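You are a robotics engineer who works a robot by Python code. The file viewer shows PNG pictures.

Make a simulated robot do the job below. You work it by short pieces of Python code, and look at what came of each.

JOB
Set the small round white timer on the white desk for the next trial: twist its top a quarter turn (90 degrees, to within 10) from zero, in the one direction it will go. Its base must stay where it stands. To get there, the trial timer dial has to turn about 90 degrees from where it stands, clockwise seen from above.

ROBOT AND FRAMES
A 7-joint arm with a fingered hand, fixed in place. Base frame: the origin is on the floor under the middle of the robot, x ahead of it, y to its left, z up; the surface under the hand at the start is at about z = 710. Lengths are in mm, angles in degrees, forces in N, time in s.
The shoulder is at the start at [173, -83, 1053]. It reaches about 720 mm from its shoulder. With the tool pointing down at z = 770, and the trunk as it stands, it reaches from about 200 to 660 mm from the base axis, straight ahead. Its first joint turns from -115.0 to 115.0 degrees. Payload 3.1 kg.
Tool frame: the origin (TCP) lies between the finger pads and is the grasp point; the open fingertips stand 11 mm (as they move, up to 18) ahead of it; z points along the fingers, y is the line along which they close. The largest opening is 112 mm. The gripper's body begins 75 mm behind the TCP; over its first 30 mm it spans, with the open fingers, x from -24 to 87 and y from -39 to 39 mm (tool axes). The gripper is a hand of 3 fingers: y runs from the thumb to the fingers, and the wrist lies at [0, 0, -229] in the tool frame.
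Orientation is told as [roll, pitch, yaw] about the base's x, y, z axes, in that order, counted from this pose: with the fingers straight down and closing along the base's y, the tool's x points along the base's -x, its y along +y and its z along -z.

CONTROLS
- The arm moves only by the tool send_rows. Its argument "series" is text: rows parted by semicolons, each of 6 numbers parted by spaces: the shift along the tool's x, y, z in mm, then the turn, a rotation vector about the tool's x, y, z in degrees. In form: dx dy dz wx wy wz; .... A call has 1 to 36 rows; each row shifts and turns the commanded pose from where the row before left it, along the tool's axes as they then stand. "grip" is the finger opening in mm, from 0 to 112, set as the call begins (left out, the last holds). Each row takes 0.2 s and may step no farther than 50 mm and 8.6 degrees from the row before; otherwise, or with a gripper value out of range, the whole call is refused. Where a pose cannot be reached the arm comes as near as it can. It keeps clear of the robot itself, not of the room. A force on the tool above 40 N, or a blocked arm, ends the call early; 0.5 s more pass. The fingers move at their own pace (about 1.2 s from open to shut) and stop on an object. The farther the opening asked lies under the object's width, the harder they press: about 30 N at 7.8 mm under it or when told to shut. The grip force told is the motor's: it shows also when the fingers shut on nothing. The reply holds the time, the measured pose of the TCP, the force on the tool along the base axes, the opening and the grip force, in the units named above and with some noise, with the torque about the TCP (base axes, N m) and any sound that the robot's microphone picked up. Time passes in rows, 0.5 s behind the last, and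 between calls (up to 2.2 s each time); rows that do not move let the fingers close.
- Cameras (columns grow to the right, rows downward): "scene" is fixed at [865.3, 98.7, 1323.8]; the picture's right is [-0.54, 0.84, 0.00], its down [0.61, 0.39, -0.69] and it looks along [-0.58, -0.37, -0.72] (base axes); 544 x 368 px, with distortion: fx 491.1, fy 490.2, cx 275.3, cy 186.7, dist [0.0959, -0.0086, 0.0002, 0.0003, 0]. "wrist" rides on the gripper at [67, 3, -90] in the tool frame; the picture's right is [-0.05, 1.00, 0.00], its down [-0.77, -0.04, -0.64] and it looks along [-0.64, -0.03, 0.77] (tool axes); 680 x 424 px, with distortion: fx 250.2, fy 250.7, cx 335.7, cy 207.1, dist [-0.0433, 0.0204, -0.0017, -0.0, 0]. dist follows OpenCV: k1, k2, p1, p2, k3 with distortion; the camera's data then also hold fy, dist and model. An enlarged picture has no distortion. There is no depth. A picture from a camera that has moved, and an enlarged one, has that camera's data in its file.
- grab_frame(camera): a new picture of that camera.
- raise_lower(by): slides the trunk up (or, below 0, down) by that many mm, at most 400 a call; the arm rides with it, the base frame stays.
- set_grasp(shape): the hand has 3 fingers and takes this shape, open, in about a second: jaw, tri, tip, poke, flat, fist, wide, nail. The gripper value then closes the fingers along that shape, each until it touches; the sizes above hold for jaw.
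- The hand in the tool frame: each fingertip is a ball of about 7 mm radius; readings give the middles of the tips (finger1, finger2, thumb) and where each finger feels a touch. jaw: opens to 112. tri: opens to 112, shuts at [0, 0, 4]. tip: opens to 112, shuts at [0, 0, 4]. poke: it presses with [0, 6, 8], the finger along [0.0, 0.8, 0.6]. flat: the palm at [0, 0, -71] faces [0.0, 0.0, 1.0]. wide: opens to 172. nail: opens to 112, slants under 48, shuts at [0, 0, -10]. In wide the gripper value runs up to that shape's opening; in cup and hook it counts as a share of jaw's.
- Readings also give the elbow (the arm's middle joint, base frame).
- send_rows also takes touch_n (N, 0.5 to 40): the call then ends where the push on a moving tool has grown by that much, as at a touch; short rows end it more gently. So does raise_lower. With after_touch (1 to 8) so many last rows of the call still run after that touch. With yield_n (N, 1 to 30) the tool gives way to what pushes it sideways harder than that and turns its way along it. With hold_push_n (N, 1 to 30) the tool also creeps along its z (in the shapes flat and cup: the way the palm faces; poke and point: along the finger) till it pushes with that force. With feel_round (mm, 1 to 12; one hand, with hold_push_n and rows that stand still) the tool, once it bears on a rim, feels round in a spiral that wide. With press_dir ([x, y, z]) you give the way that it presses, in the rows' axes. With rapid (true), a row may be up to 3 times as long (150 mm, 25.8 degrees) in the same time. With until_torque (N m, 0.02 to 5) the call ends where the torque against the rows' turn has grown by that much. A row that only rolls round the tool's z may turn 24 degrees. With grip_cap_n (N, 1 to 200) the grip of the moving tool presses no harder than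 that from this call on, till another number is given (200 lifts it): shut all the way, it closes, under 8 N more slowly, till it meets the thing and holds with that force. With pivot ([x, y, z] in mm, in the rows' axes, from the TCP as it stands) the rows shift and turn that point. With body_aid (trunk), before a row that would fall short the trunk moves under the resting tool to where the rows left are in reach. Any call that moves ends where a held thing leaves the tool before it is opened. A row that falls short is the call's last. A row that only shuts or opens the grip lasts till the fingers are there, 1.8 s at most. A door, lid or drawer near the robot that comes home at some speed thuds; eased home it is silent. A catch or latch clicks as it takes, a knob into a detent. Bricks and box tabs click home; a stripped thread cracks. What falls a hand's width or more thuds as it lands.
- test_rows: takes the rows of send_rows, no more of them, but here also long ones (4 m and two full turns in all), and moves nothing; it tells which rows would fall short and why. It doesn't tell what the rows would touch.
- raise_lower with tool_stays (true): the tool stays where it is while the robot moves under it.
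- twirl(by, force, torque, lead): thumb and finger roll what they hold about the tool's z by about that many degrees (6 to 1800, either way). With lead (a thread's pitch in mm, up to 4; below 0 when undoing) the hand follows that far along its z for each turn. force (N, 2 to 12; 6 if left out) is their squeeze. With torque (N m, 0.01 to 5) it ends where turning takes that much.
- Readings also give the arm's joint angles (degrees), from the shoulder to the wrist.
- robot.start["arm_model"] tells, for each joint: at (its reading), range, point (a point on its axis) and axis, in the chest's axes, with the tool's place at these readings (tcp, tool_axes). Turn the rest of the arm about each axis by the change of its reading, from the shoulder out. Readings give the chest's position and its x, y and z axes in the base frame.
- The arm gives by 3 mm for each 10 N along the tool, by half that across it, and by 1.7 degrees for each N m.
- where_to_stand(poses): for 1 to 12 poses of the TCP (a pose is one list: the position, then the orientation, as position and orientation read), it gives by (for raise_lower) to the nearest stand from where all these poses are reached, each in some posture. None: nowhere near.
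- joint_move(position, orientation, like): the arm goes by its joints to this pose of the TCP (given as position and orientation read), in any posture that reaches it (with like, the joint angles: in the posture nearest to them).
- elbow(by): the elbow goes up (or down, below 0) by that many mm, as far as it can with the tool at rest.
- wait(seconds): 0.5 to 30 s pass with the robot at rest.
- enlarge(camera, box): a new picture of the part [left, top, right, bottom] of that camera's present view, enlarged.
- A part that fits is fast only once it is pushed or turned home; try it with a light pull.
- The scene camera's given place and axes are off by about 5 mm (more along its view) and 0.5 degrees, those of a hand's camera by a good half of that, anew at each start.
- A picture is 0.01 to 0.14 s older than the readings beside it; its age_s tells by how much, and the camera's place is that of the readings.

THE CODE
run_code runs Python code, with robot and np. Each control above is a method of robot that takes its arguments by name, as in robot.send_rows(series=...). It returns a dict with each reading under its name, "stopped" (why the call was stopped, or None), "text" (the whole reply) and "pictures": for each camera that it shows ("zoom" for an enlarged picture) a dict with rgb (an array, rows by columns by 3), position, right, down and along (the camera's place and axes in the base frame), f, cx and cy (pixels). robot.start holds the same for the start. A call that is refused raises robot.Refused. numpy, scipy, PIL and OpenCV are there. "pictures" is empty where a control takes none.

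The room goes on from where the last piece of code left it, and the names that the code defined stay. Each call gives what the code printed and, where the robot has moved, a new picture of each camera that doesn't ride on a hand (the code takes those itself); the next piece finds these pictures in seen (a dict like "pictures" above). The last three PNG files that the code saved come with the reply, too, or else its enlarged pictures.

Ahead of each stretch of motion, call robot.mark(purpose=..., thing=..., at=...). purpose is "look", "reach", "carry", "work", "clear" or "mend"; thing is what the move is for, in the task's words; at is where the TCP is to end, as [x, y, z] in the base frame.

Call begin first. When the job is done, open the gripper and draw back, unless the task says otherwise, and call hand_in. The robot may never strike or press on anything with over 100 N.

Request:
begin()

```text
The code runs in /workdir/runs/start0.
time: 0.0
position: [458.3, -212.8, 955.7]
orientation: [0.0, 0.1, 0.0]
wrist_force: [-0.2, -0.2, 0.0]
wrist_torque: [-0.03, 0.03, -0.02]
opening: 111.9
grip_force: 0.1
shape: jaw
fingertips: [[10.5, 62.5, 4.8], [-10.5, 61.9, 4.7], [0.7, -63.5, 4.1]]
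joint angles: [36.5, -12.1, 18.5, 105.7, 0.0, 55.8, -114.4]
elbow: [269.7, -128.0, 1286.0]
trunk travel left (down, up): [-650.0, 340.0]
chest position: [1.5, 0.8, 1073.2]
chest axes: [[1.0, 0.0, -0.0013], [0.0, 1.0, 0.0003], [0.0013, -0.0003, 1.0]]
at 0 s; pictures: scene
```

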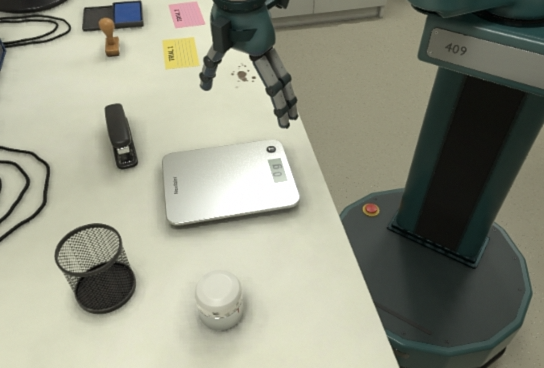

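```python
from PIL import Image
print(robot.start.keys())
print(robot.start['arm_model'])
s=robot.start['pictures']['scene']
print({k:v for k,v in s.items() if k!='rgb'})
r=robot.enlarge(camera='scene',box=[175,255,265,345])
z=r['pictures']['zoom']
print({k:v for k,v in z.items() if k!='rgb'}, z['rgb'].shape)
Image.fromarray(z['rgb']).save('z0.png')
w=robot.grab_frame(camera='wrist')
w=w['pictures']['wrist']
print({k:v for k,v in w.items() if k!='rgb'})
Image.fromarray(w['rgb']).save('w0.png')
```

```text
dict_keys(['stopped', 'text', 'time', 'position', 'orientation', 'wrist_force', 'wrist_torque', 'opening', 'grip_force', 'shape', 'fingertips', 'joint angles', 'elbow', 'trunk travel left (down, up)', 'chest position', 'chest axes', 'pictures', 'arm_model'])
{'at': [36.5, -12.13, 18.55, 105.66, 0.01, 55.78, -114.38], 'range': [[-112.0, 112.0], [-135.0, 135.0], [-18.0, 155.0], [2.0, 147.0], [-164.0, 164.0], [-115.0, 115.0], [-172.0, 172.0]], 'point': [[58.7, 0.3, -99.8], [171.2, -83.0, -19.6], [171.1, -83.0, 0.4], [268.0, -126.9, 213.1], [339.9, -159.5, 200.0], [456.3, -212.3, 113.3], [456.5, -212.3, 43.3]], 'axis': [[0.0013, -0.0003, -1.0], [0.0013, -0.0003, -1.0], [0.4127, 0.9109, 0.0003], [0.4127, 0.9109, 0.0003], [0.7541, -0.3415, -0.5611], [0.4127, 0.9108, 0.0004], [0.0016, -0.0003, -1.0]], 'slides': [False, False, False, False, False, False, False], 'tcp': [456.7, -212.3, -115.4], 'tool_axes': [[-1.0, 0.0, -0.0016], [0.0, 1.0, -0.0003], [0.0016, -0.0003, -1.0]]}
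{'position': array([ 865.3,   98.7, 1323.8]), 'right': array([-0.5421,  0.8403,  0.    ]), 'down': array([ 0.6086,  0.3927, -0.6895]), 'along': array([-0.5794, -0.3738, -0.7243]), 'f': 491.1, 'cx': 275.3, 'cy': 186.7, 'fy': 490.2, 'dist': array([ 0.0959, -0.0086,  0.0002,  0.0003,  0.    ]), 'model': 'radial', 'age_s': 0.042}
{'position': array([ 865.3,   98.7, 1323.8]), 'right': array([-0.5421,  0.8403,  0.    ]), 'down': array([ 0.6086,  0.3927, -0.6895]), 'along': array([-0.5794, -0.3738, -0.7243]), 'f': 2047.8, 'cx': 501.1, 'cy': -283.8, 'age_s': 0.042} (371, 544, 3)
{'position': array([ 392.2, -208.2, 1045.3]), 'right': array([4.620e-02, 9.989e-01, 1.000e-04]), 'down': array([ 0.7718, -0.0357,  0.6349]), 'along': array([ 0.6342, -0.0292, -0.7726]), 'f': 250.2, 'cx': 335.7, 'cy': 207.1, 'fy': 250.7, 'dist': array([-0.0433,  0.0204, -0.0017, -0.    ,  0.    ]), 'model': 'radial', 'age_s': 0.035}
at 0 s; pictures: z0.png, w0.png
```

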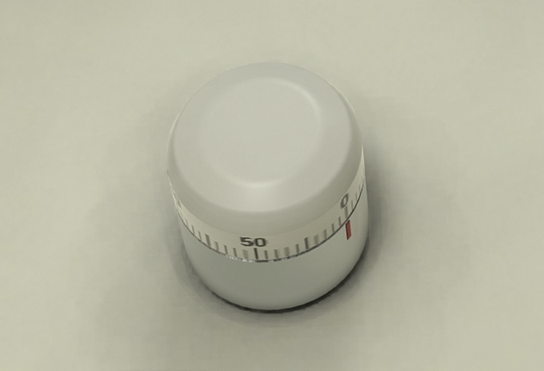

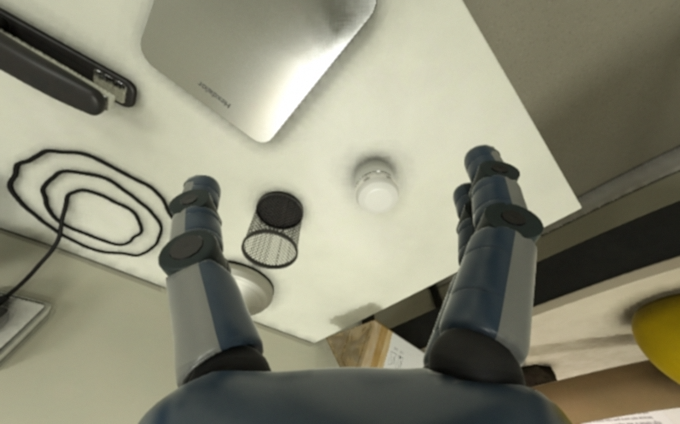

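```python
r=robot.enlarge(camera='wrist',box=[332,145,422,225])
zw=r['pictures']['zoom']
print({k:v for k,v in zw.items() if k!='rgb'}, zw['rgb'].shape)
Image.fromarray(zw['rgb']).save('zw0.png')
r=robot.enlarge(camera='scene',box=[175,265,265,335])
zs=r['pictures']['zoom']
print({k:v for k,v in zs.items() if k!='rgb'}, zs['rgb'].shape)
Image.fromarray(zs['rgb']).resize((zs['rgb'].shape[1]*2,zs['rgb'].shape[0]*2),Image.LANCZOS).save('zs0.png')
```

```text
{'position': array([ 392.2, -208.2, 1045.3]), 'right': array([4.620e-02, 9.989e-01, 1.000e-04]), 'down': array([ 0.7718, -0.0357,  0.6349]), 'along': array([ 0.6342, -0.0292, -0.7726]), 'f': 1319.3, 'cx': 120.6, 'cy': 328.4, 'age_s': 0.035} (423, 680, 3)
{'position': array([ 865.3,   98.7, 1323.8]), 'right': array([-0.5421,  0.8403,  0.    ]), 'down': array([ 0.6086,  0.3927, -0.6895]), 'along': array([-0.5794, -0.3738, -0.7243]), 'f': 2630.2, 'cx': 566.3, 'cy': -417.6, 'age_s': 0.042} (371, 544, 3)
at 0 s; pictures: zw0.png, zs0.png
```

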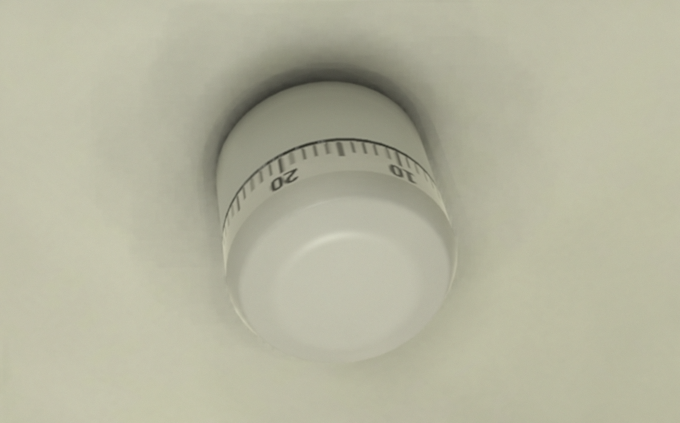

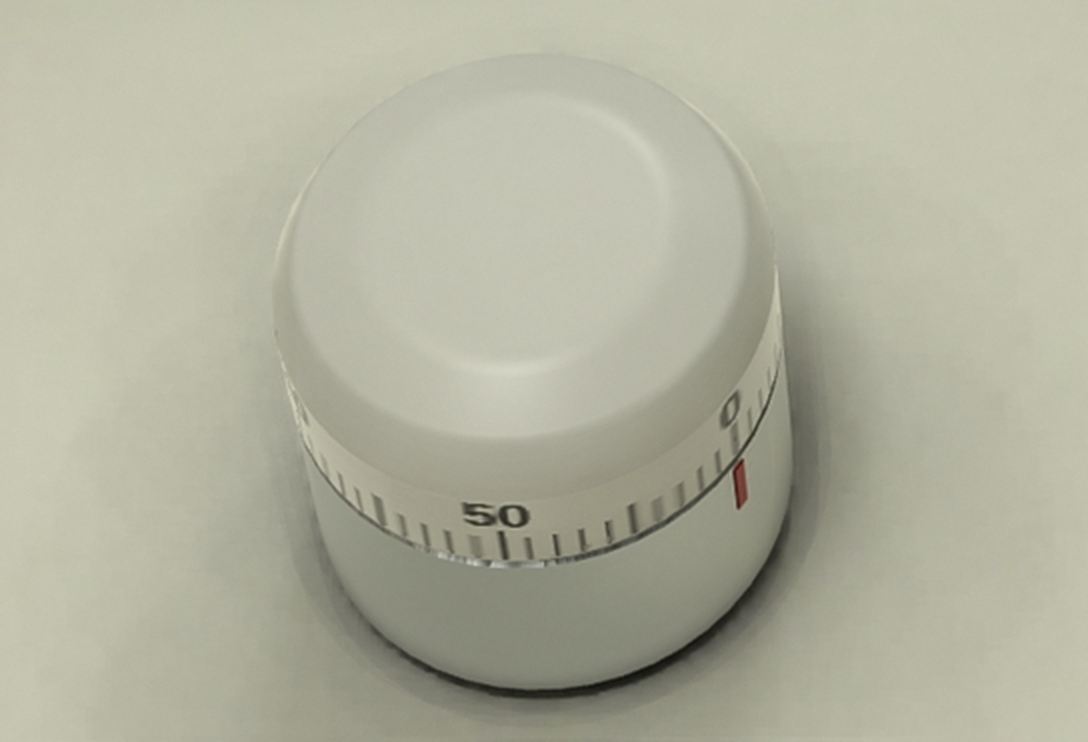

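```python
from scipy.optimize import least_squares
def ray(c,u,v):
    d=c['along']+c['right']*(u-c['cx'])/c['f']+c['down']*(v-c['cy'])/c['f']
    return d/np.linalg.norm(d)
def onz(c,u,v,z):
    d=ray(c,u,v); return c['position']+d*(z-c['position'][2])/d[2]
def proj(c,P):
    q=np.asarray(P)-c['position']
    return np.stack([c['cx']+c['f']*(q@c['right'])/(q@c['along']), c['cy']+c['f']*(q@c['down'])/(q@c['along'])],-1)
def circ(pts):
    pts=np.array(pts)[:,:2]
    r=least_squares(lambda p:np.linalg.norm(pts-p[:2],axis=1)-p[2],[*pts.mean(0),30])
    return r.x.round(1),np.abs(r.fun).max().round(2)
s_seam=np.array([(303,447),(340,495),(385,530),(440,553),(510,566),(560,563),(630,543),(690,507),(735,462),(765,413),(780,375)])/2-0.25
s_bot=np.array([(345,592),(400,648),(470,681),(540,690),(620,676),(700,634),(760,570),(785,520)])/2-0.25
w_seam=np.array([(224,228),(245,187),(280,157),(310,144),(340,139),(375,143),(405,155),(430,177)])
w_bot=np.array([(218,160),(240,120),(280,92),(330,81),(380,92),(410,118)])
s_sh=np.array([(292,270),(310,345),(370,405),(440,433),(510,438),(600,420),(680,370),(735,290),(745,220),(720,140)])/2-0.25
w_sh=np.array([(240,280),(255,240),(290,210),(340,197),(390,201),(430,225),(450,265)])
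s_top=np.array([(360,250),(380,320),(440,362),(510,372),(590,345),(650,280),(668,200),(640,130),(550,97)])/2-0.25
w_top=np.array([(278,290),(300,252),(345,234),(390,242),(415,275)])
for nm,a,b in [('bot',s_bot,w_bot),('seam',s_seam,w_seam),('shoulder',s_sh,w_sh),('top',s_top,w_top)]:
  print(nm)
  for zz in range(705,785,10):
    print(zz,circ([onz(zs,*p,zz) for p in a]),circ([onz(zw,*p,zz) for p in b]))
```

```text
bot
705 (array([ 610.2, -156.2,   31.3]), np.float64(0.11)) (array([ 613.4, -157.7,   31.5]), np.float64(0.15))
715 (array([ 614.3, -152.1,   30.8]), np.float64(0.11)) (array([ 606.9, -159.1,   30.6]), np.float64(0.14))
725 (array([ 618.5, -148. ,   30.3]), np.float64(0.1)) (array([ 600.4, -160.6,   29.7]), np.float64(0.14))
735 (array([ 622.6, -143.9,   29.8]), np.float64(0.1)) (array([ 593.9, -162.1,   28.7]), np.float64(0.13))
745 (array([ 626.7, -139.7,   29.3]), np.float64(0.1)) (array([ 587.4, -163.6,   27.8]), np.float64(0.13))
755 (array([ 630.8, -135.6,   28.8]), np.float64(0.1)) (array([ 580.9, -165.1,   26.9]), np.float64(0.12))
765 (array([ 635. , -131.5,   28.3]), np.float64(0.1)) (array([ 574.4, -166.6,   26. ]), np.float64(0.12))
775 (array([ 639.1, -127.4,   27.8]), np.float64(0.1)) (array([ 567.9, -168.1,   25. ]), np.float64(0.12))
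seam
705 (array([ 596.2, -170.2,   33.3]), np.float64(0.24)) (array([ 636.4, -152. ,   34.6]), np.float64(0.45))
715 (array([ 600.5, -165.8,   32.8]), np.float64(0.23)) (array([ 629.2, -153.7,   33.6]), np.float64(0.44))
725 (array([ 604.9, -161.5,   32.2]), np.float64(0.23)) (array([ 622. , -155.3,   32.6]), np.float64(0.42))
735 (array([ 609.2, -157.1,   31.7]), np.float64(0.23)) (array([ 614.8, -157. ,   31.6]), np.float64(0.41))
745 (array([ 613.6, -152.8,   31.2]), np.float64(0.22)) (array([ 607.7, -158.6,   30.6]), np.float64(0.4))
755 (array([ 617.9, -148.4,   30.6]), np.float64(0.22)) (array([ 600.5, -160.3,   29.5]), np.float64(0.38))
765 (array([ 622.3, -144.1,   30.1]), np.float64(0.21)) (array([ 593.3, -161.9,   28.5]), np.float64(0.37))
775 (array([ 626.6, -139.8,   29.6]), np.float64(0.21)) (array([ 586.1, -163.6,   27.5]), np.float64(0.36))
shoulder
705 (array([ 584.9, -181.8,   30.9]), np.float64(0.36)) (array([ 655.8, -148. ,   34. ]), np.float64(0.6))
715 (array([ 589.4, -177.3,   30.4]), np.float64(0.36)) (array([ 648. , -149.8,   33. ]), np.float64(0.58))
725 (array([ 593.9, -172.7,   29.9]), np.float64(0.35)) (array([ 640.3, -151.6,   32. ]), np.float64(0.57))
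735 (array([ 598.5, -168.2,   29.4]), np.float64(0.34)) (array([ 632.5, -153.3,   31. ]), np.float64(0.55))
745 (array([ 603. , -163.7,   28.9]), np.float64(0.34)) (array([ 624.8, -155.1,   30. ]), np.float64(0.53))
755 (array([ 607.5, -159.1,   28.4]), np.float64(0.33)) (array([ 617.1, -156.9,   29. ]), np.float64(0.51))
765 (array([ 612.1, -154.6,   27.9]), np.float64(0.33)) (array([ 609.3, -158.6,   28. ]), np.float64(0.5))
775 (array([ 616.6, -150.1,   27.4]), np.float64(0.32)) (array([ 601.6, -160.4,   27. ]), np.float64(0.48))
top
705 (array([ 584.1, -183.2,   21.6]), np.float64(1.06)) (array([ 658.5, -146.8,   22.3]), np.float64(0.02))
715 (array([ 588.7, -178.6,   21.3]), np.float64(1.04)) (array([ 650.7, -148.6,   21.6]), np.float64(0.02))
725 (array([ 593.2, -174.1,   20.9]), np.float64(1.03)) (array([ 642.9, -150.4,   21. ]), np.float64(0.02))
735 (array([ 597.8, -169.5,   20.6]), np.float64(1.01)) (array([ 635.1, -152.2,   20.3]), np.float64(0.02))
745 (array([ 602.3, -165. ,   20.2]), np.float64(0.99)) (array([ 627.2, -154. ,   19.7]), np.float64(0.02))
755 (array([ 606.8, -160.4,   19.9]), np.float64(0.97)) (array([ 619.4, -155.8,   19. ]), np.float64(0.02))
765 (array([ 611.4, -155.8,   19.5]), np.float64(0.96)) (array([ 611.6, -157.6,   18.4]), np.float64(0.02))
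775 (array([ 615.9, -151.3,   19.2]), np.float64(0.94)) (array([ 603.7, -159.4,   17.7]), np.float64(0.02))
at 0 s; pictures: none, as the robot has not moved
```

```python
import cv2
from scipy.spatial.transform import Rotation as Rot
def undist(c,u,v):
    K=np.array([[c['f'],0,c['cx']],[0,c.get('fy',c['f']),c['cy']],[0,0,1]])
    p=cv2.undistortPoints(np.array([[[u,v]]],float),K,c['dist'])[0,0]
    d=c['along']+c['right']*p[0]+c['down']*p[1]
    return d/np.linalg.norm(d)
def onz2(c,u,v,z):
    d=undist(c,u,v); return (c['position']+d*(z-c['position'][2])/d[2]).round(0)
print('cup foot',onz2(s,105,287,712),'cup top',[onz2(s,88,249,zz) for zz in (790,810)])
print('scale corners',onz2(s,170,225,725),onz2(s,299,205,725))
print('red mark',onz(zs,741/2,484/2,733))
R0=np.diag([-1.,1,-1])
def Rof(o): return Rot.from_euler('xyz',o,degrees=True).as_matrix()@R0
def rows_from(p,R,poses):
    out=[]
    for q,Q in poses:
        d=R.T@(np.array(q)-p); w=np.degrees(Rot.from_matrix(R.T@Q).as_rotvec())
        out.append(' '.join('%.3f'%v for v in [*d,*w])); p=np.array(q);R=Q
    return '; '.join(out)
p0=np.array(robot.start['position']);Rs=Rof(robot.start['orientation'])
C=np.array([611,-157])
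t=robot.test_rows(series=rows_from(p0,Rs,[([*C,815],R0),([*C,756],R0)]+[([*C,754],Rof([0,0,-a])) for a in (30,60,95)]+[([*C,850],Rof([0,0,-95]))]))
print(t['text'])
```

```text
cup foot [ 673. -314.  712.] cup top [array([ 668., -323.,  790.]), array([ 676., -307.,  810.])]
scale corners [ 545. -304.  725.] [ 400. -156.  725.]
red mark [ 610.84855353 -123.78421446  733.        ]
every row is in reach
fingertips at the last pose, as now bent (base frame): [[674.0, -152.0, 846.0], [672.0, -172.0, 846.0], [548.0, -151.0, 847.0]]
at 0 s; pictures: scene
```

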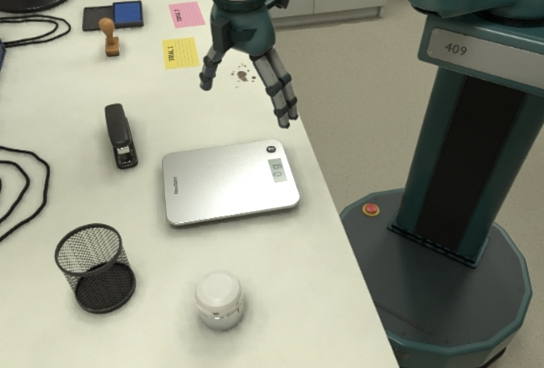

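```python
def show(r):
    print(r['text'])
a=p0; d=np.array([611,-157,805.]); b=a+np.array([70,26,-10]); c=d+np.array([0,0,75])
n=12
ts=np.linspace(0,1,n+1)[1:]; ts=ts*ts*(3-2*ts)*0.7+0.3*ts
pts=[(1-t)**3*a+3*(1-t)**2*t*b+3*(1-t)*t*t*c+t**3*d for t in ts]
robot.mark(purpose='reach',thing='timer dial',at=d.tolist())
r=robot.send_rows(series=rows_from(p0,Rs,[(q,R0) for q in pts]),grip=88)
show(r)
w1=robot.grab_frame(camera='wrist')['pictures']['wrist']
Image.fromarray(w1['rgb']).save('w1.png')
print(proj(w1,[611,-157,745]))
```

```text
time: 3.6
position: [613.7, -157.2, 806.4]
orientation: [0.0, 0.1, 0.0]
wrist_force: [1.4, -0.7, 0.4]
wrist_torque: [0.01, 0.01, 0.04]
opening: 87.7
grip_force: 0.1
shape: jaw
fingertips: [[9.7, 51.0, 5.0], [-9.4, 50.7, 4.6], [0.8, -52.5, 4.6]]
joint angles: [22.3, -8.4, 65.8, 59.1, 0.0, 55.1, -104.0]
elbow: [412.9, -106.0, 1138.9]
joints allow a turn about the tool's z of: [280.0, -70.0]
trunk travel left (down, up): [-650.0, 340.0]
chest position: [2.2, -0.5, 1072.2]
chest axes: [[1.0, 0.0, -0.0021], [0.0, 1.0, 0.0], [0.0021, 0.0, 1.0]]
[335.7701908  137.58549499]
at 4 s; pictures: scene, w1.png
```

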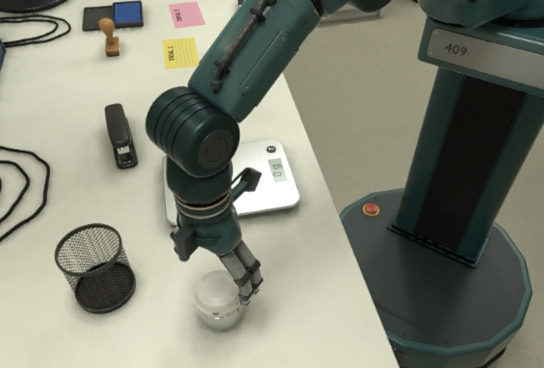

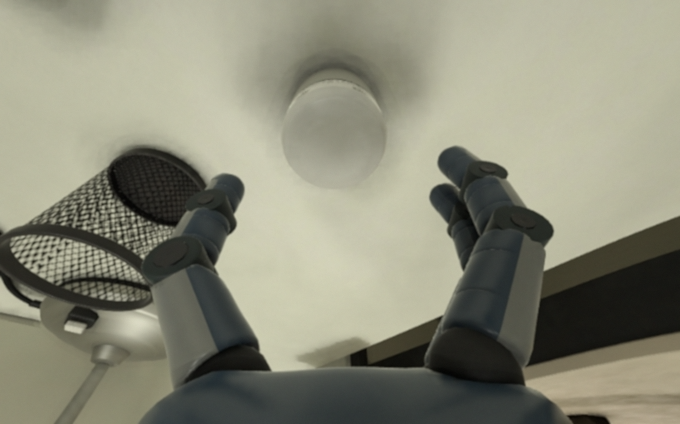

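```python
zw1=robot.enlarge(camera='wrist',box=[230,55,440,195])['pictures']['zoom']
print({k:v for k,v in zw1.items() if k!='rgb'})
im=zw1['rgb'].astype(float); im=np.clip((im-60)*1.9,0,255).astype(np.uint8)
big=cv2.resize(im,None,fx=2,fy=2,interpolation=cv2.INTER_CUBIC)
Image.fromarray(big).save('zw1.png')
o=big.copy()
th=np.linspace(0,2*np.pi,72)
for zz,rr,col in [(709,31,(255,0,0)),(739,31.4,(0,255,0)),(763,28,(0,0,255))]:
    P=np.stack([611+rr*np.cos(th),-157+rr*np.sin(th),0*th+zz],-1)
    for u,v in proj(zw1,P): cv2.circle(o,(int(2*u+.5),int(2*v+.5)),2,col,-1)
Image.fromarray(o).save('zw1o.png')
```

```text
{'position': array([ 544.6, -154. ,  895.3]), 'right': array([ 0.0458,  0.9989, -0.    ]), 'down': array([ 0.7721, -0.0353,  0.6345]), 'along': array([ 0.6338, -0.029 , -0.7729]), 'f': 746.9, 'cx': 342.1, 'cy': 459.5, 'age_s': 0.039}
at 4 s; pictures: zw1.png, zw1o.png
```

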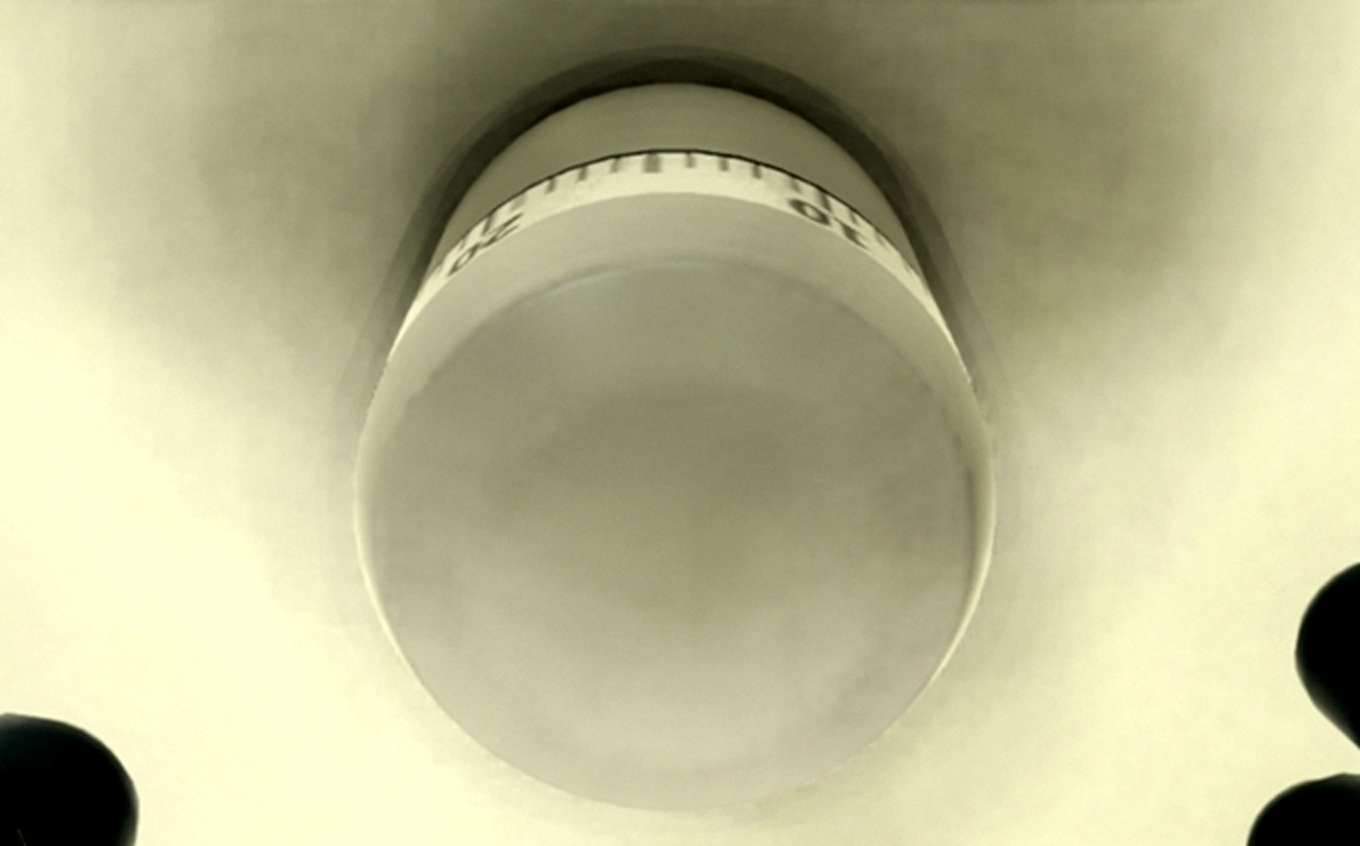

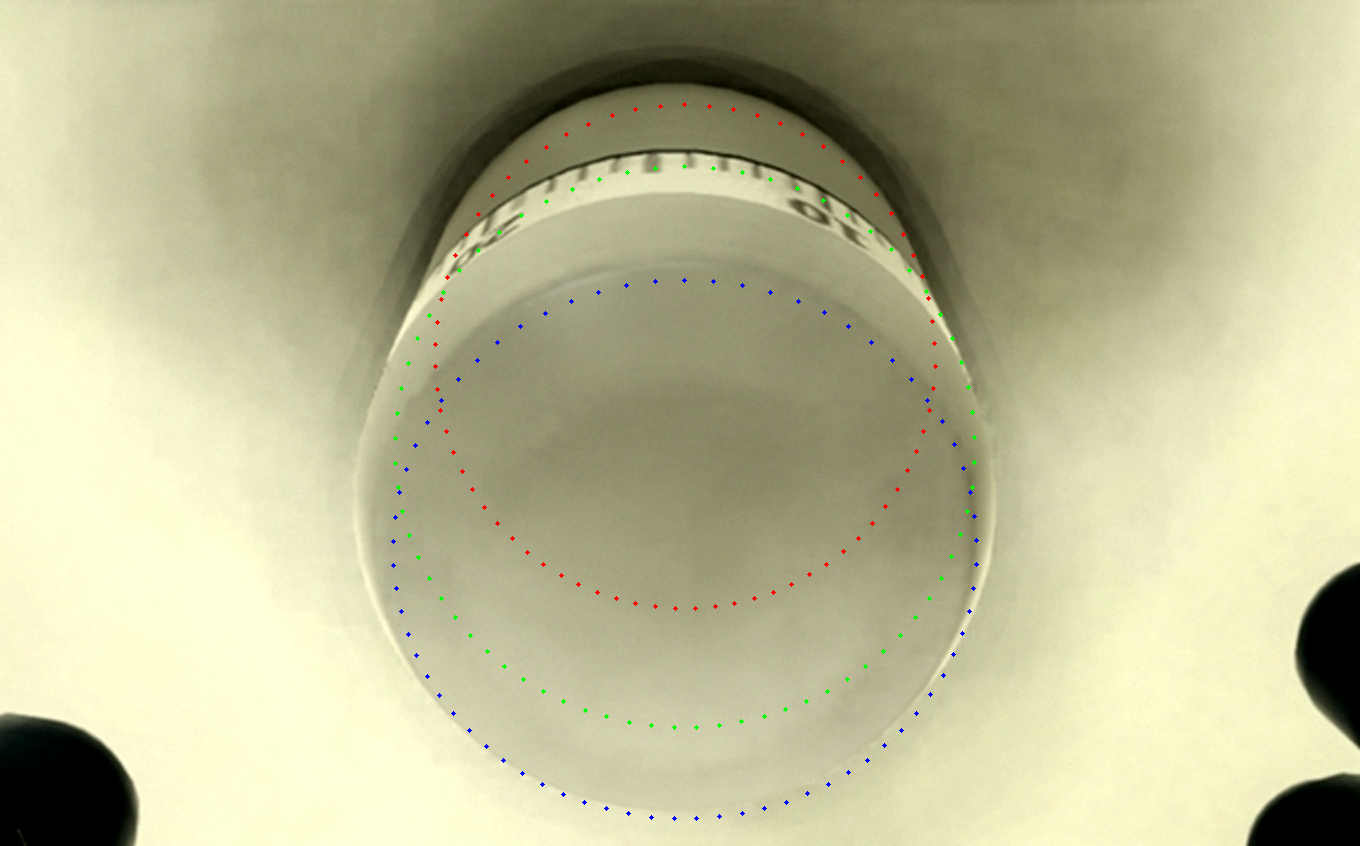

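```python
w1_bot=np.array([(450,220),(490,165),(540,122),(600,94),(672,83),(740,93),(800,122),(860,175),(900,230)])/2-.25
w1_seam=np.array([(450,252),(500,207),(550,178),(610,157),(672,150),(730,156),(790,174),(850,208),(900,255)])/2-.25
w1_sh=np.array([(410,400),(470,328),(560,278),(670,256),(770,275),(870,330),(940,410),(670,809),(540,782),(800,780)])/2-.25
def res(p,ws=1):
    cx,cy,zb,rb,zs_,rs,zh,rh=p[:8]; off=np.array([p[8],p[9],0])
    out=[]
    for cam,sets,o,wt in [(zs,(s_bot,s_seam,s_sh),off,ws),(zw,(w_bot,w_seam,w_sh),np.array([p[10],p[11],0]),1),(zw1,(w1_bot,w1_seam,w1_sh),0,1.5)]:
        for pts,zz,rr in zip(sets,(zb,zs_,zh),(rb,rs,rh)):
            for q in pts:
                P=onz(cam,*q,zz)+o
                out.append(wt*(np.hypot(P[0]-cx,P[1]-cy)-rr))
    out+= [p[8]/15,p[9]/15,p[10]/4,p[11]/4]
    return np.array(out)
f=least_squares(res,[611,-157,709,31,739,31,763,28,0,0,0,0])
print(f.x.round(1),np.abs(f.fun).max())
for nm,pp,zz in [('bot',w1_bot,710),('seam',w1_seam,739),('sh',w1_sh,763)]:
    for dz in (-4,0,4): print(nm,zz+dz,circ([onz(zw1,*q,zz+dz) for q in pp]))
# fingertips in wrist picture vs. readings
pos=w1['position']+np.array([67,-3,-90])
print(pos)
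o=w1['rgb'].copy()
def projd(c,P):
    q=np.atleast_2d(P)-c['position']; X=np.stack([q@c['right'],q@c['down'],q@c['along']],-1)
    K=np.array([[c['f'],0,c['cx']],[0,c['fy'],c['cy']],[0,0,1]])
    return cv2.projectPoints(X,np.zeros(3),np.zeros(3),K,c['dist'])[0][:,0]
tips=np.array([pos+R0@np.array(t) for t in r['fingertips']])
uv=projd(w1,tips);print(uv)
o=cv2.resize(o,None,fx=2,fy=2,interpolation=cv2.INTER_CUBIC)
for (u,v),T in zip(uv,tips):
    cv2.circle(o,(int(2*u+.5),int(2*v+.5)),int(2*7*250/((T-w1['position'])@w1['along'])),(255,0,0),1)
Image.fromarray(o).save('w1o.png')
```

```text
[ 6.090e+02 -1.583e+02  7.083e+02  3.100e+01  7.407e+02  3.130e+01
  7.637e+02  2.810e+01 -2.700e+00 -3.500e+00 -1.800e+00 -1.000e-01] 1.0546958505185167
bot 706 (array([ 609.6, -158.5,   31.2]), np.float64(0.26))
bot 710 (array([ 608.3, -158.4,   30.6]), np.float64(0.25))
bot 714 (array([ 606.9, -158.3,   29.9]), np.float64(0.25))
seam 735 (array([ 611.1, -158.1,   32.2]), np.float64(0.06))
seam 739 (array([ 609.5, -158. ,   31.4]), np.float64(0.05))
seam 743 (array([ 607.8, -157.9,   30.6]), np.float64(0.05))
sh 759 (array([ 611.3, -158.4,   29.1]), np.float64(0.31))
sh 763 (array([ 609.4, -158.3,   28.3]), np.float64(0.3))
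sh 767 (array([ 607.4, -158.1,   27.4]), np.float64(0.3))
[ 611.6 -157.   805.3]
[[451.44927031 166.33251884]
 [441.44485077 201.3896915 ]
 [224.20505142 192.19370147]]
at 4 s; pictures: w1o.png
```

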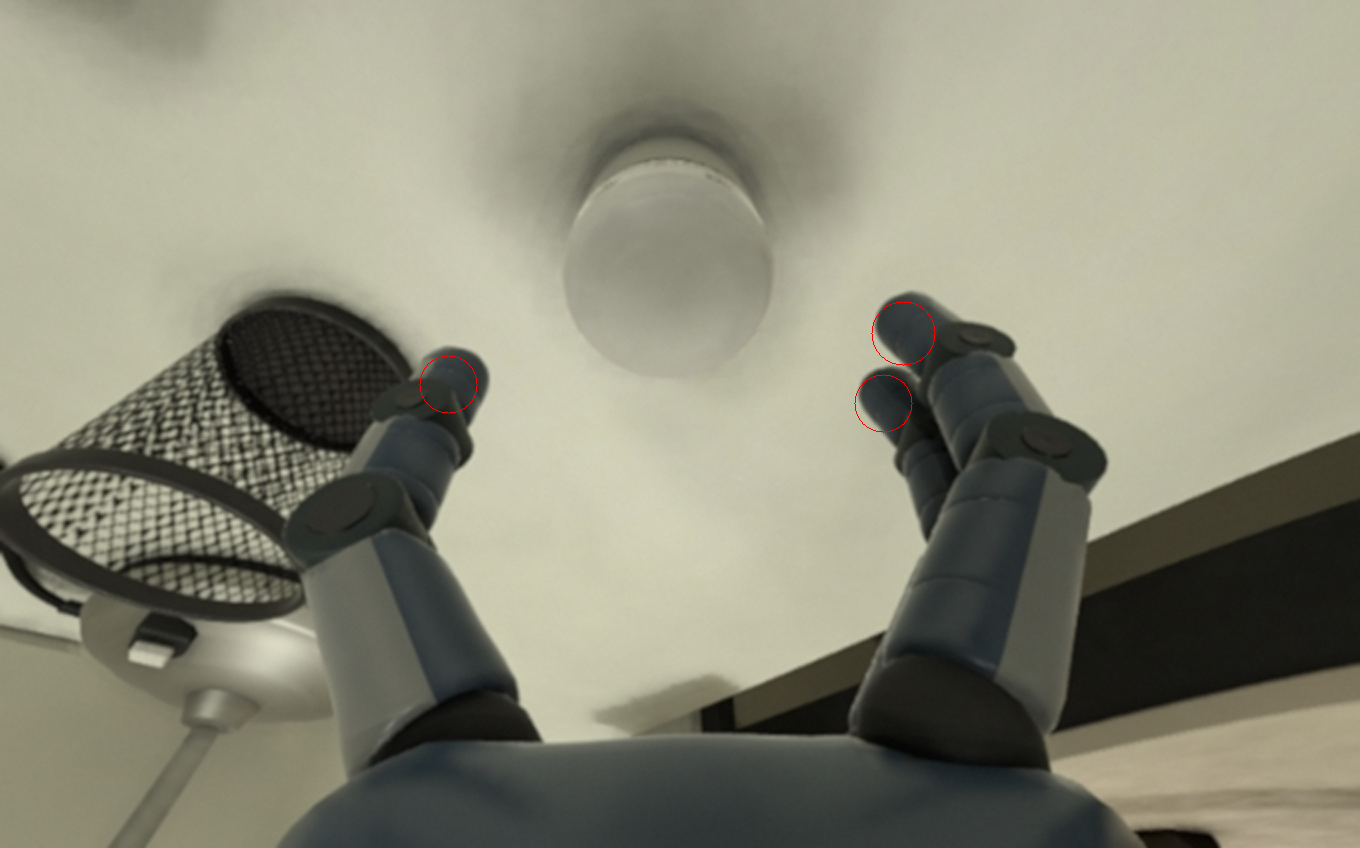

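```python
cur=np.array([611.5,-157,805.2]); tgt=np.array([610.5,-159.2,756.])
fr=[0.15,0.4,0.65,0.85,0.96,1.0]
pts=[np.array([*(cur[:2]+(tgt-cur)[:2]*min(1,k*1.6)),cur[2]+(tgt-cur)[2]*k]) for k in fr]
robot.mark(purpose='reach',thing='timer dial',at=tgt.tolist())
r=robot.send_rows(series=rows_from(cur,R0,[(q,R0) for q in pts]),grip=76)
show(r)
w2=robot.grab_frame(camera='wrist')['pictures']['wrist']
print(w2['position']+np.array([67,-3,-90]))
Image.fromarray(cv2.resize(w2['rgb'],None,fx=2,fy=2,interpolation=cv2.INTER_CUBIC)).save('w2.png')
zs2=robot.enlarge(camera='scene',box=[160,250,290,345])['pictures']['zoom']
Image.fromarray(cv2.resize(zs2['rgb'],None,fx=2,fy=2,interpolation=cv2.INTER_CUBIC)).save('zs2.png')
```

```text
time: 5.1
position: [608.7, -159.7, 756.8]
orientation: [0.0, 0.1, 0.0]
wrist_force: [0.5, 0.2, -0.6]
wrist_torque: [-0.01, 0.02, 0.01]
opening: 74.0
grip_force: 0.1
shape: jaw
fingertips: [[10.5, 44.6, 4.9], [-10.2, 44.2, 4.3], [0.0, -46.1, 4.1]]
joint angles: [22.0, -7.7, 73.9, 55.5, 0.0, 50.5, -104.3]
elbow: [417.0, -113.7, 1104.9]
joints allow a turn about the tool's z of: [280.0, -70.0]
trunk travel left (down, up): [-650.0, 340.0]
chest position: [2.4, -0.4, 1072.2]
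chest axes: [[1.0, 0.0, -0.0022], [0.0, 1.0, -0.0001], [0.0022, 0.0001, 1.0]]
[ 609.5 -158.   757.2]
at 5 s; pictures: scene, w2.png, zs2.png
```

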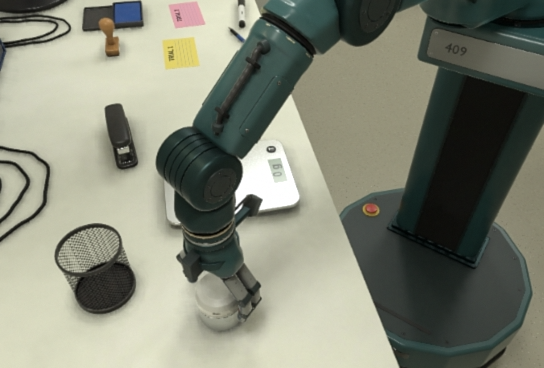

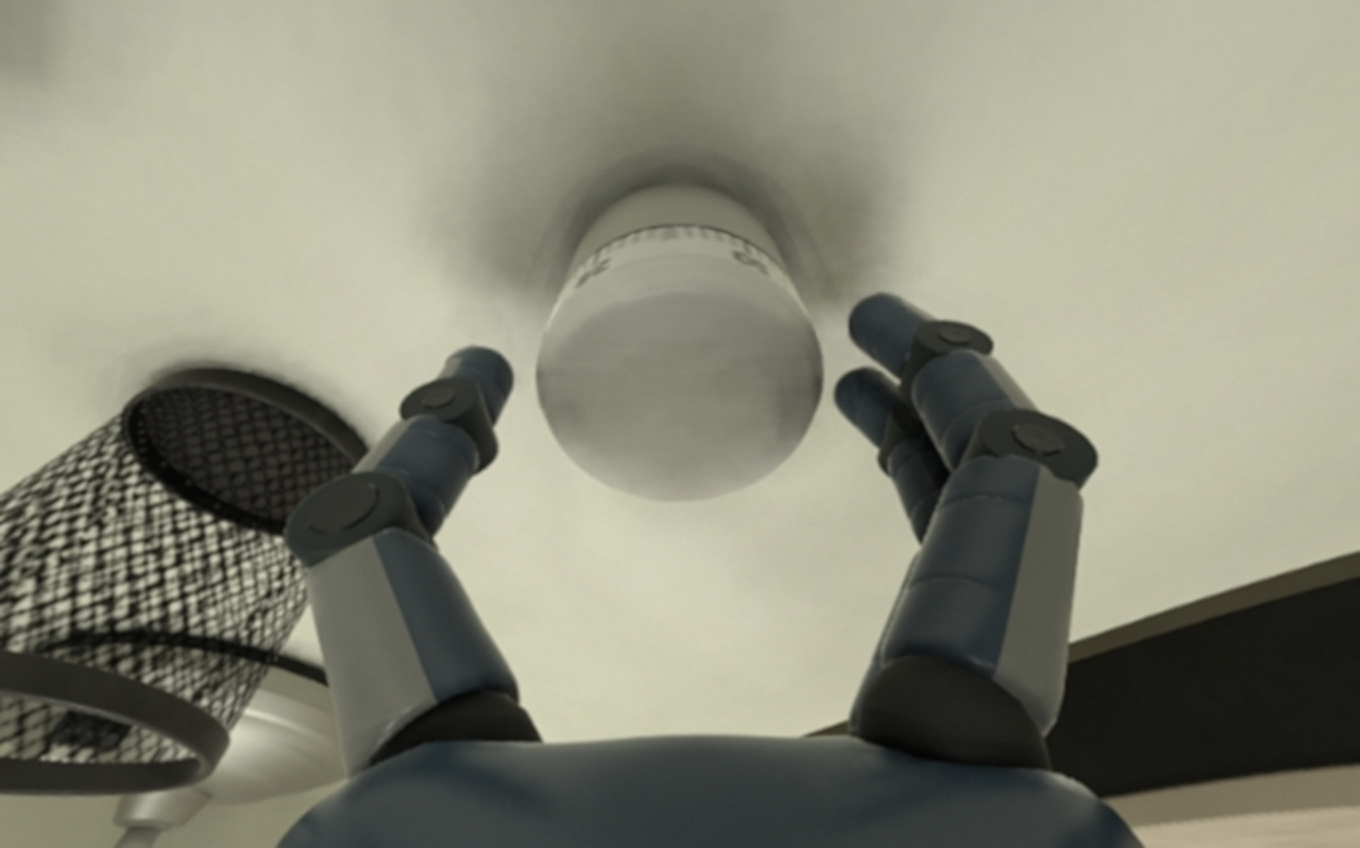

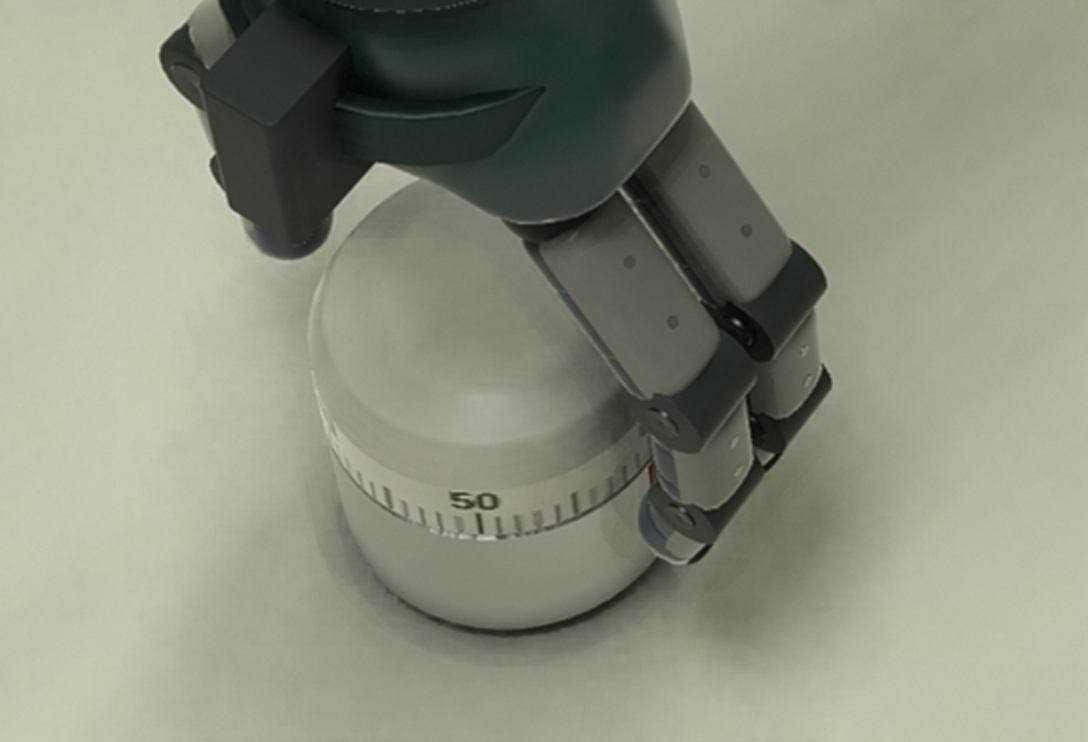

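```python
zw2=robot.enlarge(camera='wrist',box=[210,80,470,260])['pictures']['zoom']
im=np.clip((zw2['rgb'].astype(float)-30)*1.5,0,255).astype(np.uint8)
o=cv2.resize(im,None,fx=2,fy=2,interpolation=cv2.INTER_CUBIC)
pos2=zw2['position']+np.array([67,-3,-90]);print(pos2)
for zz,rr,col in [(708.3,31,(255,0,0)),(740.7,31.3,(0,255,0)),(763.7,28.1,(0,0,255))]:
    P=np.stack([609+rr*np.cos(th),-158.3+rr*np.sin(th),0*th+zz],-1)
    for u,v in proj(zw2,P): cv2.circle(o,(int(2*u+.5),int(2*v+.5)),2,col,-1)
Image.fromarray(o).save('zw2o.png')
for u,v in [(478,380),(880,323),(864,396)]:
    d=undist(w2,u/2,v/2); zz=w2['position'][2]-90-4.4
    print((w2['position']+d*(zz-w2['position'][2])/d[2]).round(1))
```

```text
[ 609.5 -158.   757.2]
[ 607.6 -203.1  752.8]
[ 597.  -112.9  752.8]
[ 616.6 -112.5  752.8]
at 5 s; pictures: zw2o.png
```

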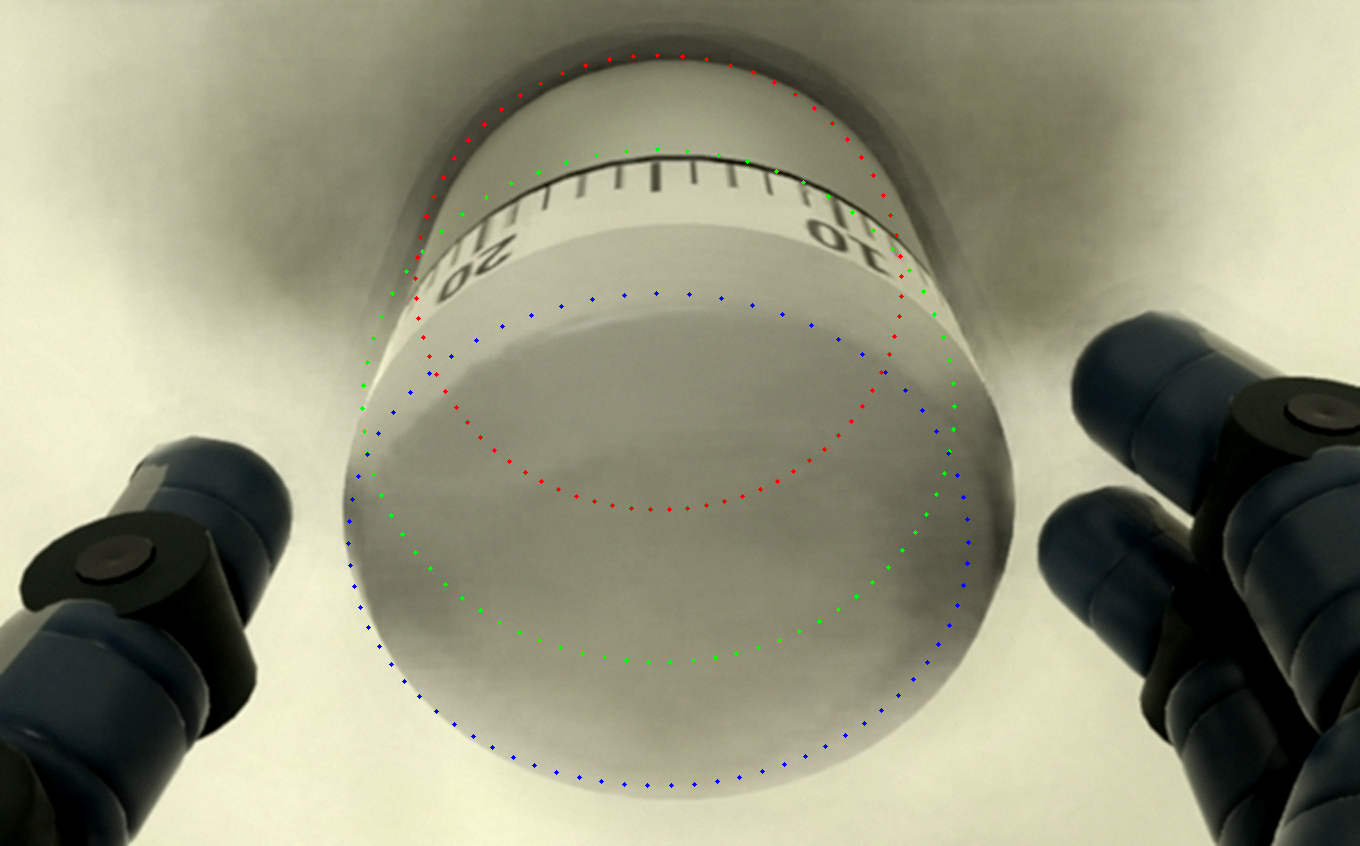

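```python
robot.mark(purpose='reach',thing='timer dial',at=[612,-158.5,756])
r=robot.send_rows(series='-2.4 0.3 0.8 0 0 0',grip=68)
print(r['position'],r['opening'],r['wrist_force'])
r=robot.send_rows(series='0 0 0 0 0 0; 0 0 0 0 0 0; 0 0 0 0 0 0',grip=0,grip_cap_n=18)
show(r)
def look(tag):
    zw_=robot.enlarge(camera='wrist',box=[210,80,470,260])['pictures']['zoom']
    im=np.clip((zw_['rgb'].astype(float)-30)*1.4,0,255).astype(np.uint8)
    Image.fromarray(cv2.resize(im,None,fx=1.6,fy=1.6,interpolation=cv2.INTER_CUBIC)).save(f'zw{tag}.png')
    zs_=robot.enlarge(camera='scene',box=[175,265,265,335])['pictures']['zoom']
    Image.fromarray(cv2.resize(zs_['rgb'],None,fx=2,fy=2,interpolation=cv2.INTER_CUBIC)).save(f'zs{tag}.png')
    return zw_,zs_
zw3,zs3=look(3)
print(zw3['position']+np.array([67,-3,-90]))
```

```text
[613.5, -158.6, 756.2] 67.4 [0.5, -0.3, -0.8]
time: 6.8
position: [613.5, -158.5, 756.2]
orientation: [0.1, 0.1, 0.0]
wrist_force: [0.9, -1.0, -0.6]
mean force: [0.73, -0.09, 0.06]
wrist_torque: [0.01, 0.0, -0.01]
opening: 54.2
grip_force: 18.6
shape: jaw
fingertips: [[10.2, 36.7, 3.7], [-10.5, 35.8, 4.2], [0.2, -33.4, 3.1]]
touch: [[9.4, 32.3, 4.1], [-8.6, 33.2, 3.6], [1.0, -27.9, 2.5]]
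joint angles: [21.8, -7.5, 74.7, 54.2, 0.1, 51.2, -104.3]
elbow: [421.1, -109.2, 1101.5]
joints allow a turn about the tool's z of: [280.0, -70.0]
trunk travel left (down, up): [-650.0, 340.0]
chest position: [2.5, -0.5, 1072.2]
chest axes: [[1.0, 0.0, -0.0023], [0.0, 1.0, 0.0], [0.0023, 0.0, 1.0]]
[ 611.2 -158.2  756.6]
at 7 s; pictures: scene, zw3.png, zs3.png
```

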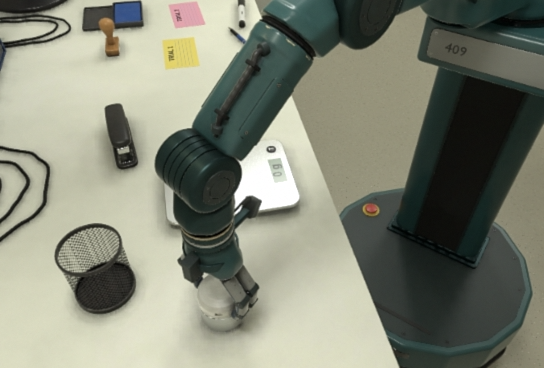

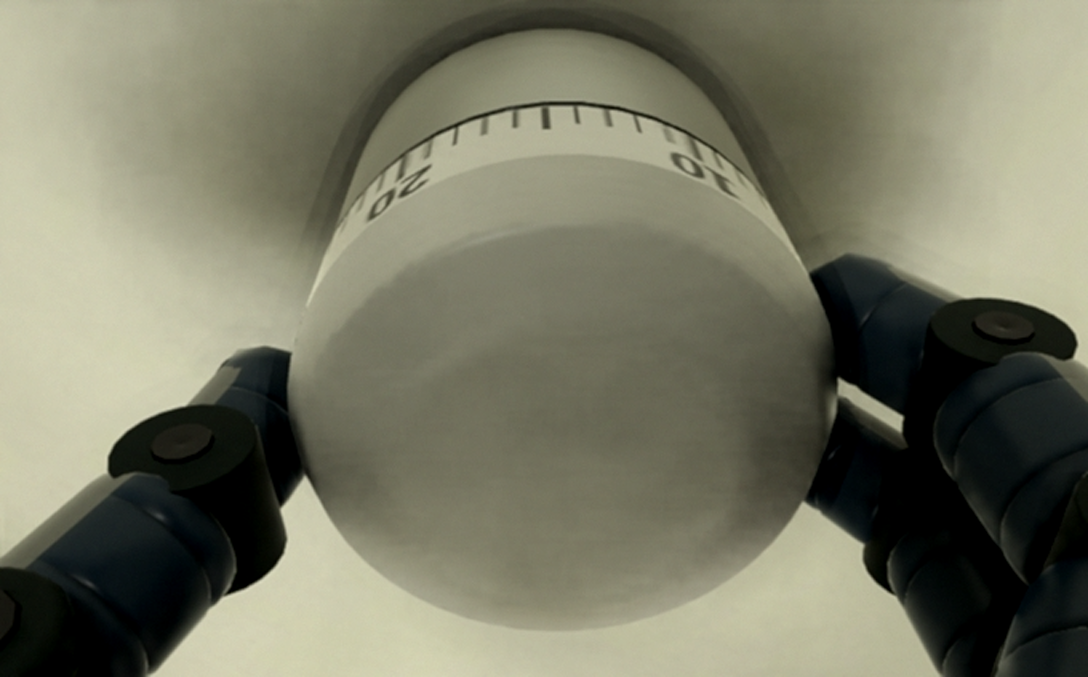

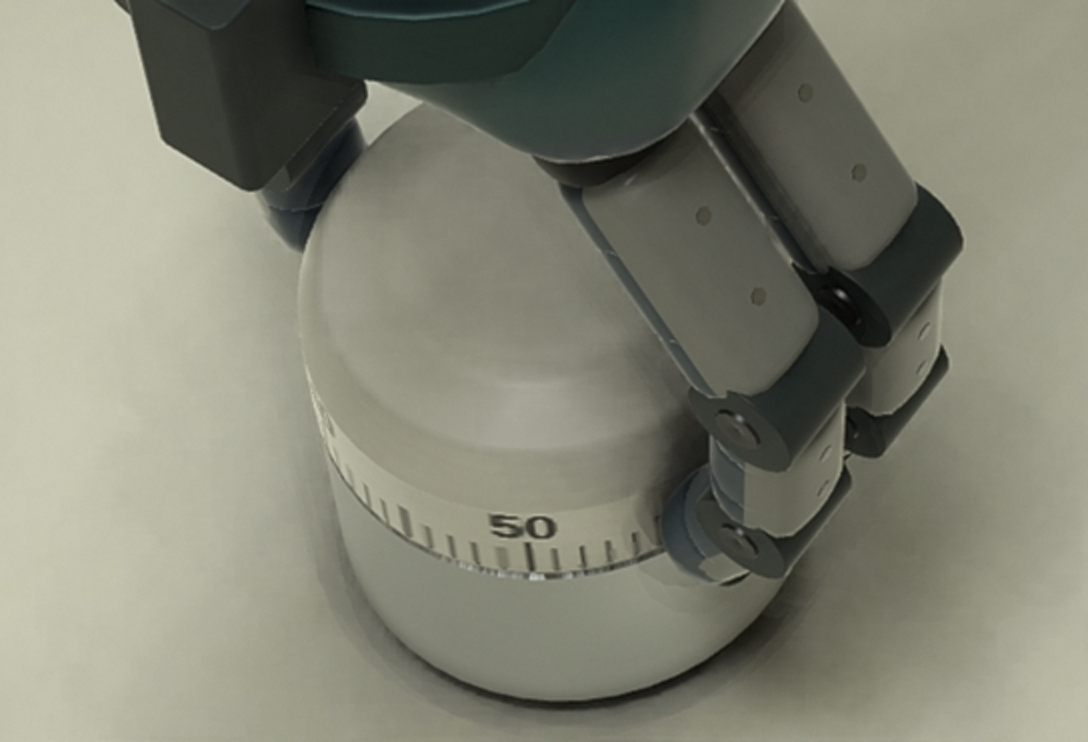

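```python
robot.mark(purpose='work',thing='timer dial',at=[611.5,-157.5,753])
ser='; '.join(['0 0 0 0 0 0']*3+['0 0 0 0 0 %g'%a for a in (3,6,7,7,7,6,4)])
r=robot.send_rows(series=ser,hold_push_n=8,pivot=[0,2.8,0])
show(r)
zw4,zs4=look(4)
```

```text
time: 9.2
position: [611.3, -158.6, 755.1]
orientation: [0.1, 0.1, -39.8]
wrist_force: [-1.9, -1.0, 8.7]
wrist_torque: [0.07, -0.04, 0.04]
opening: 54.2
grip_force: 18.5
shape: jaw
fingertips: [[10.2, 36.7, 3.7], [-9.7, 35.2, 3.6], [0.2, -33.4, 3.1]]
touch: [[9.6, 32.5, 4.4], [-8.5, 32.5, 3.8], [1.3, -27.4, 3.7]]
joint angles: [17.2, -1.5, 74.6, 54.8, 0.2, 50.6, -66.0]
elbow: [423.4, -107.0, 1101.3]
joints allow a turn about the tool's z of: [240.0, -110.0]
trunk travel left (down, up): [-650.0, 340.0]
chest position: [1.7, -0.4, 1073.3]
chest axes: [[1.0, -0.0001, -0.001], [0.0001, 1.0, 0.0], [0.001, 0.0, 1.0]]
at 9 s; pictures: scene, zw4.png, zs4.png
```

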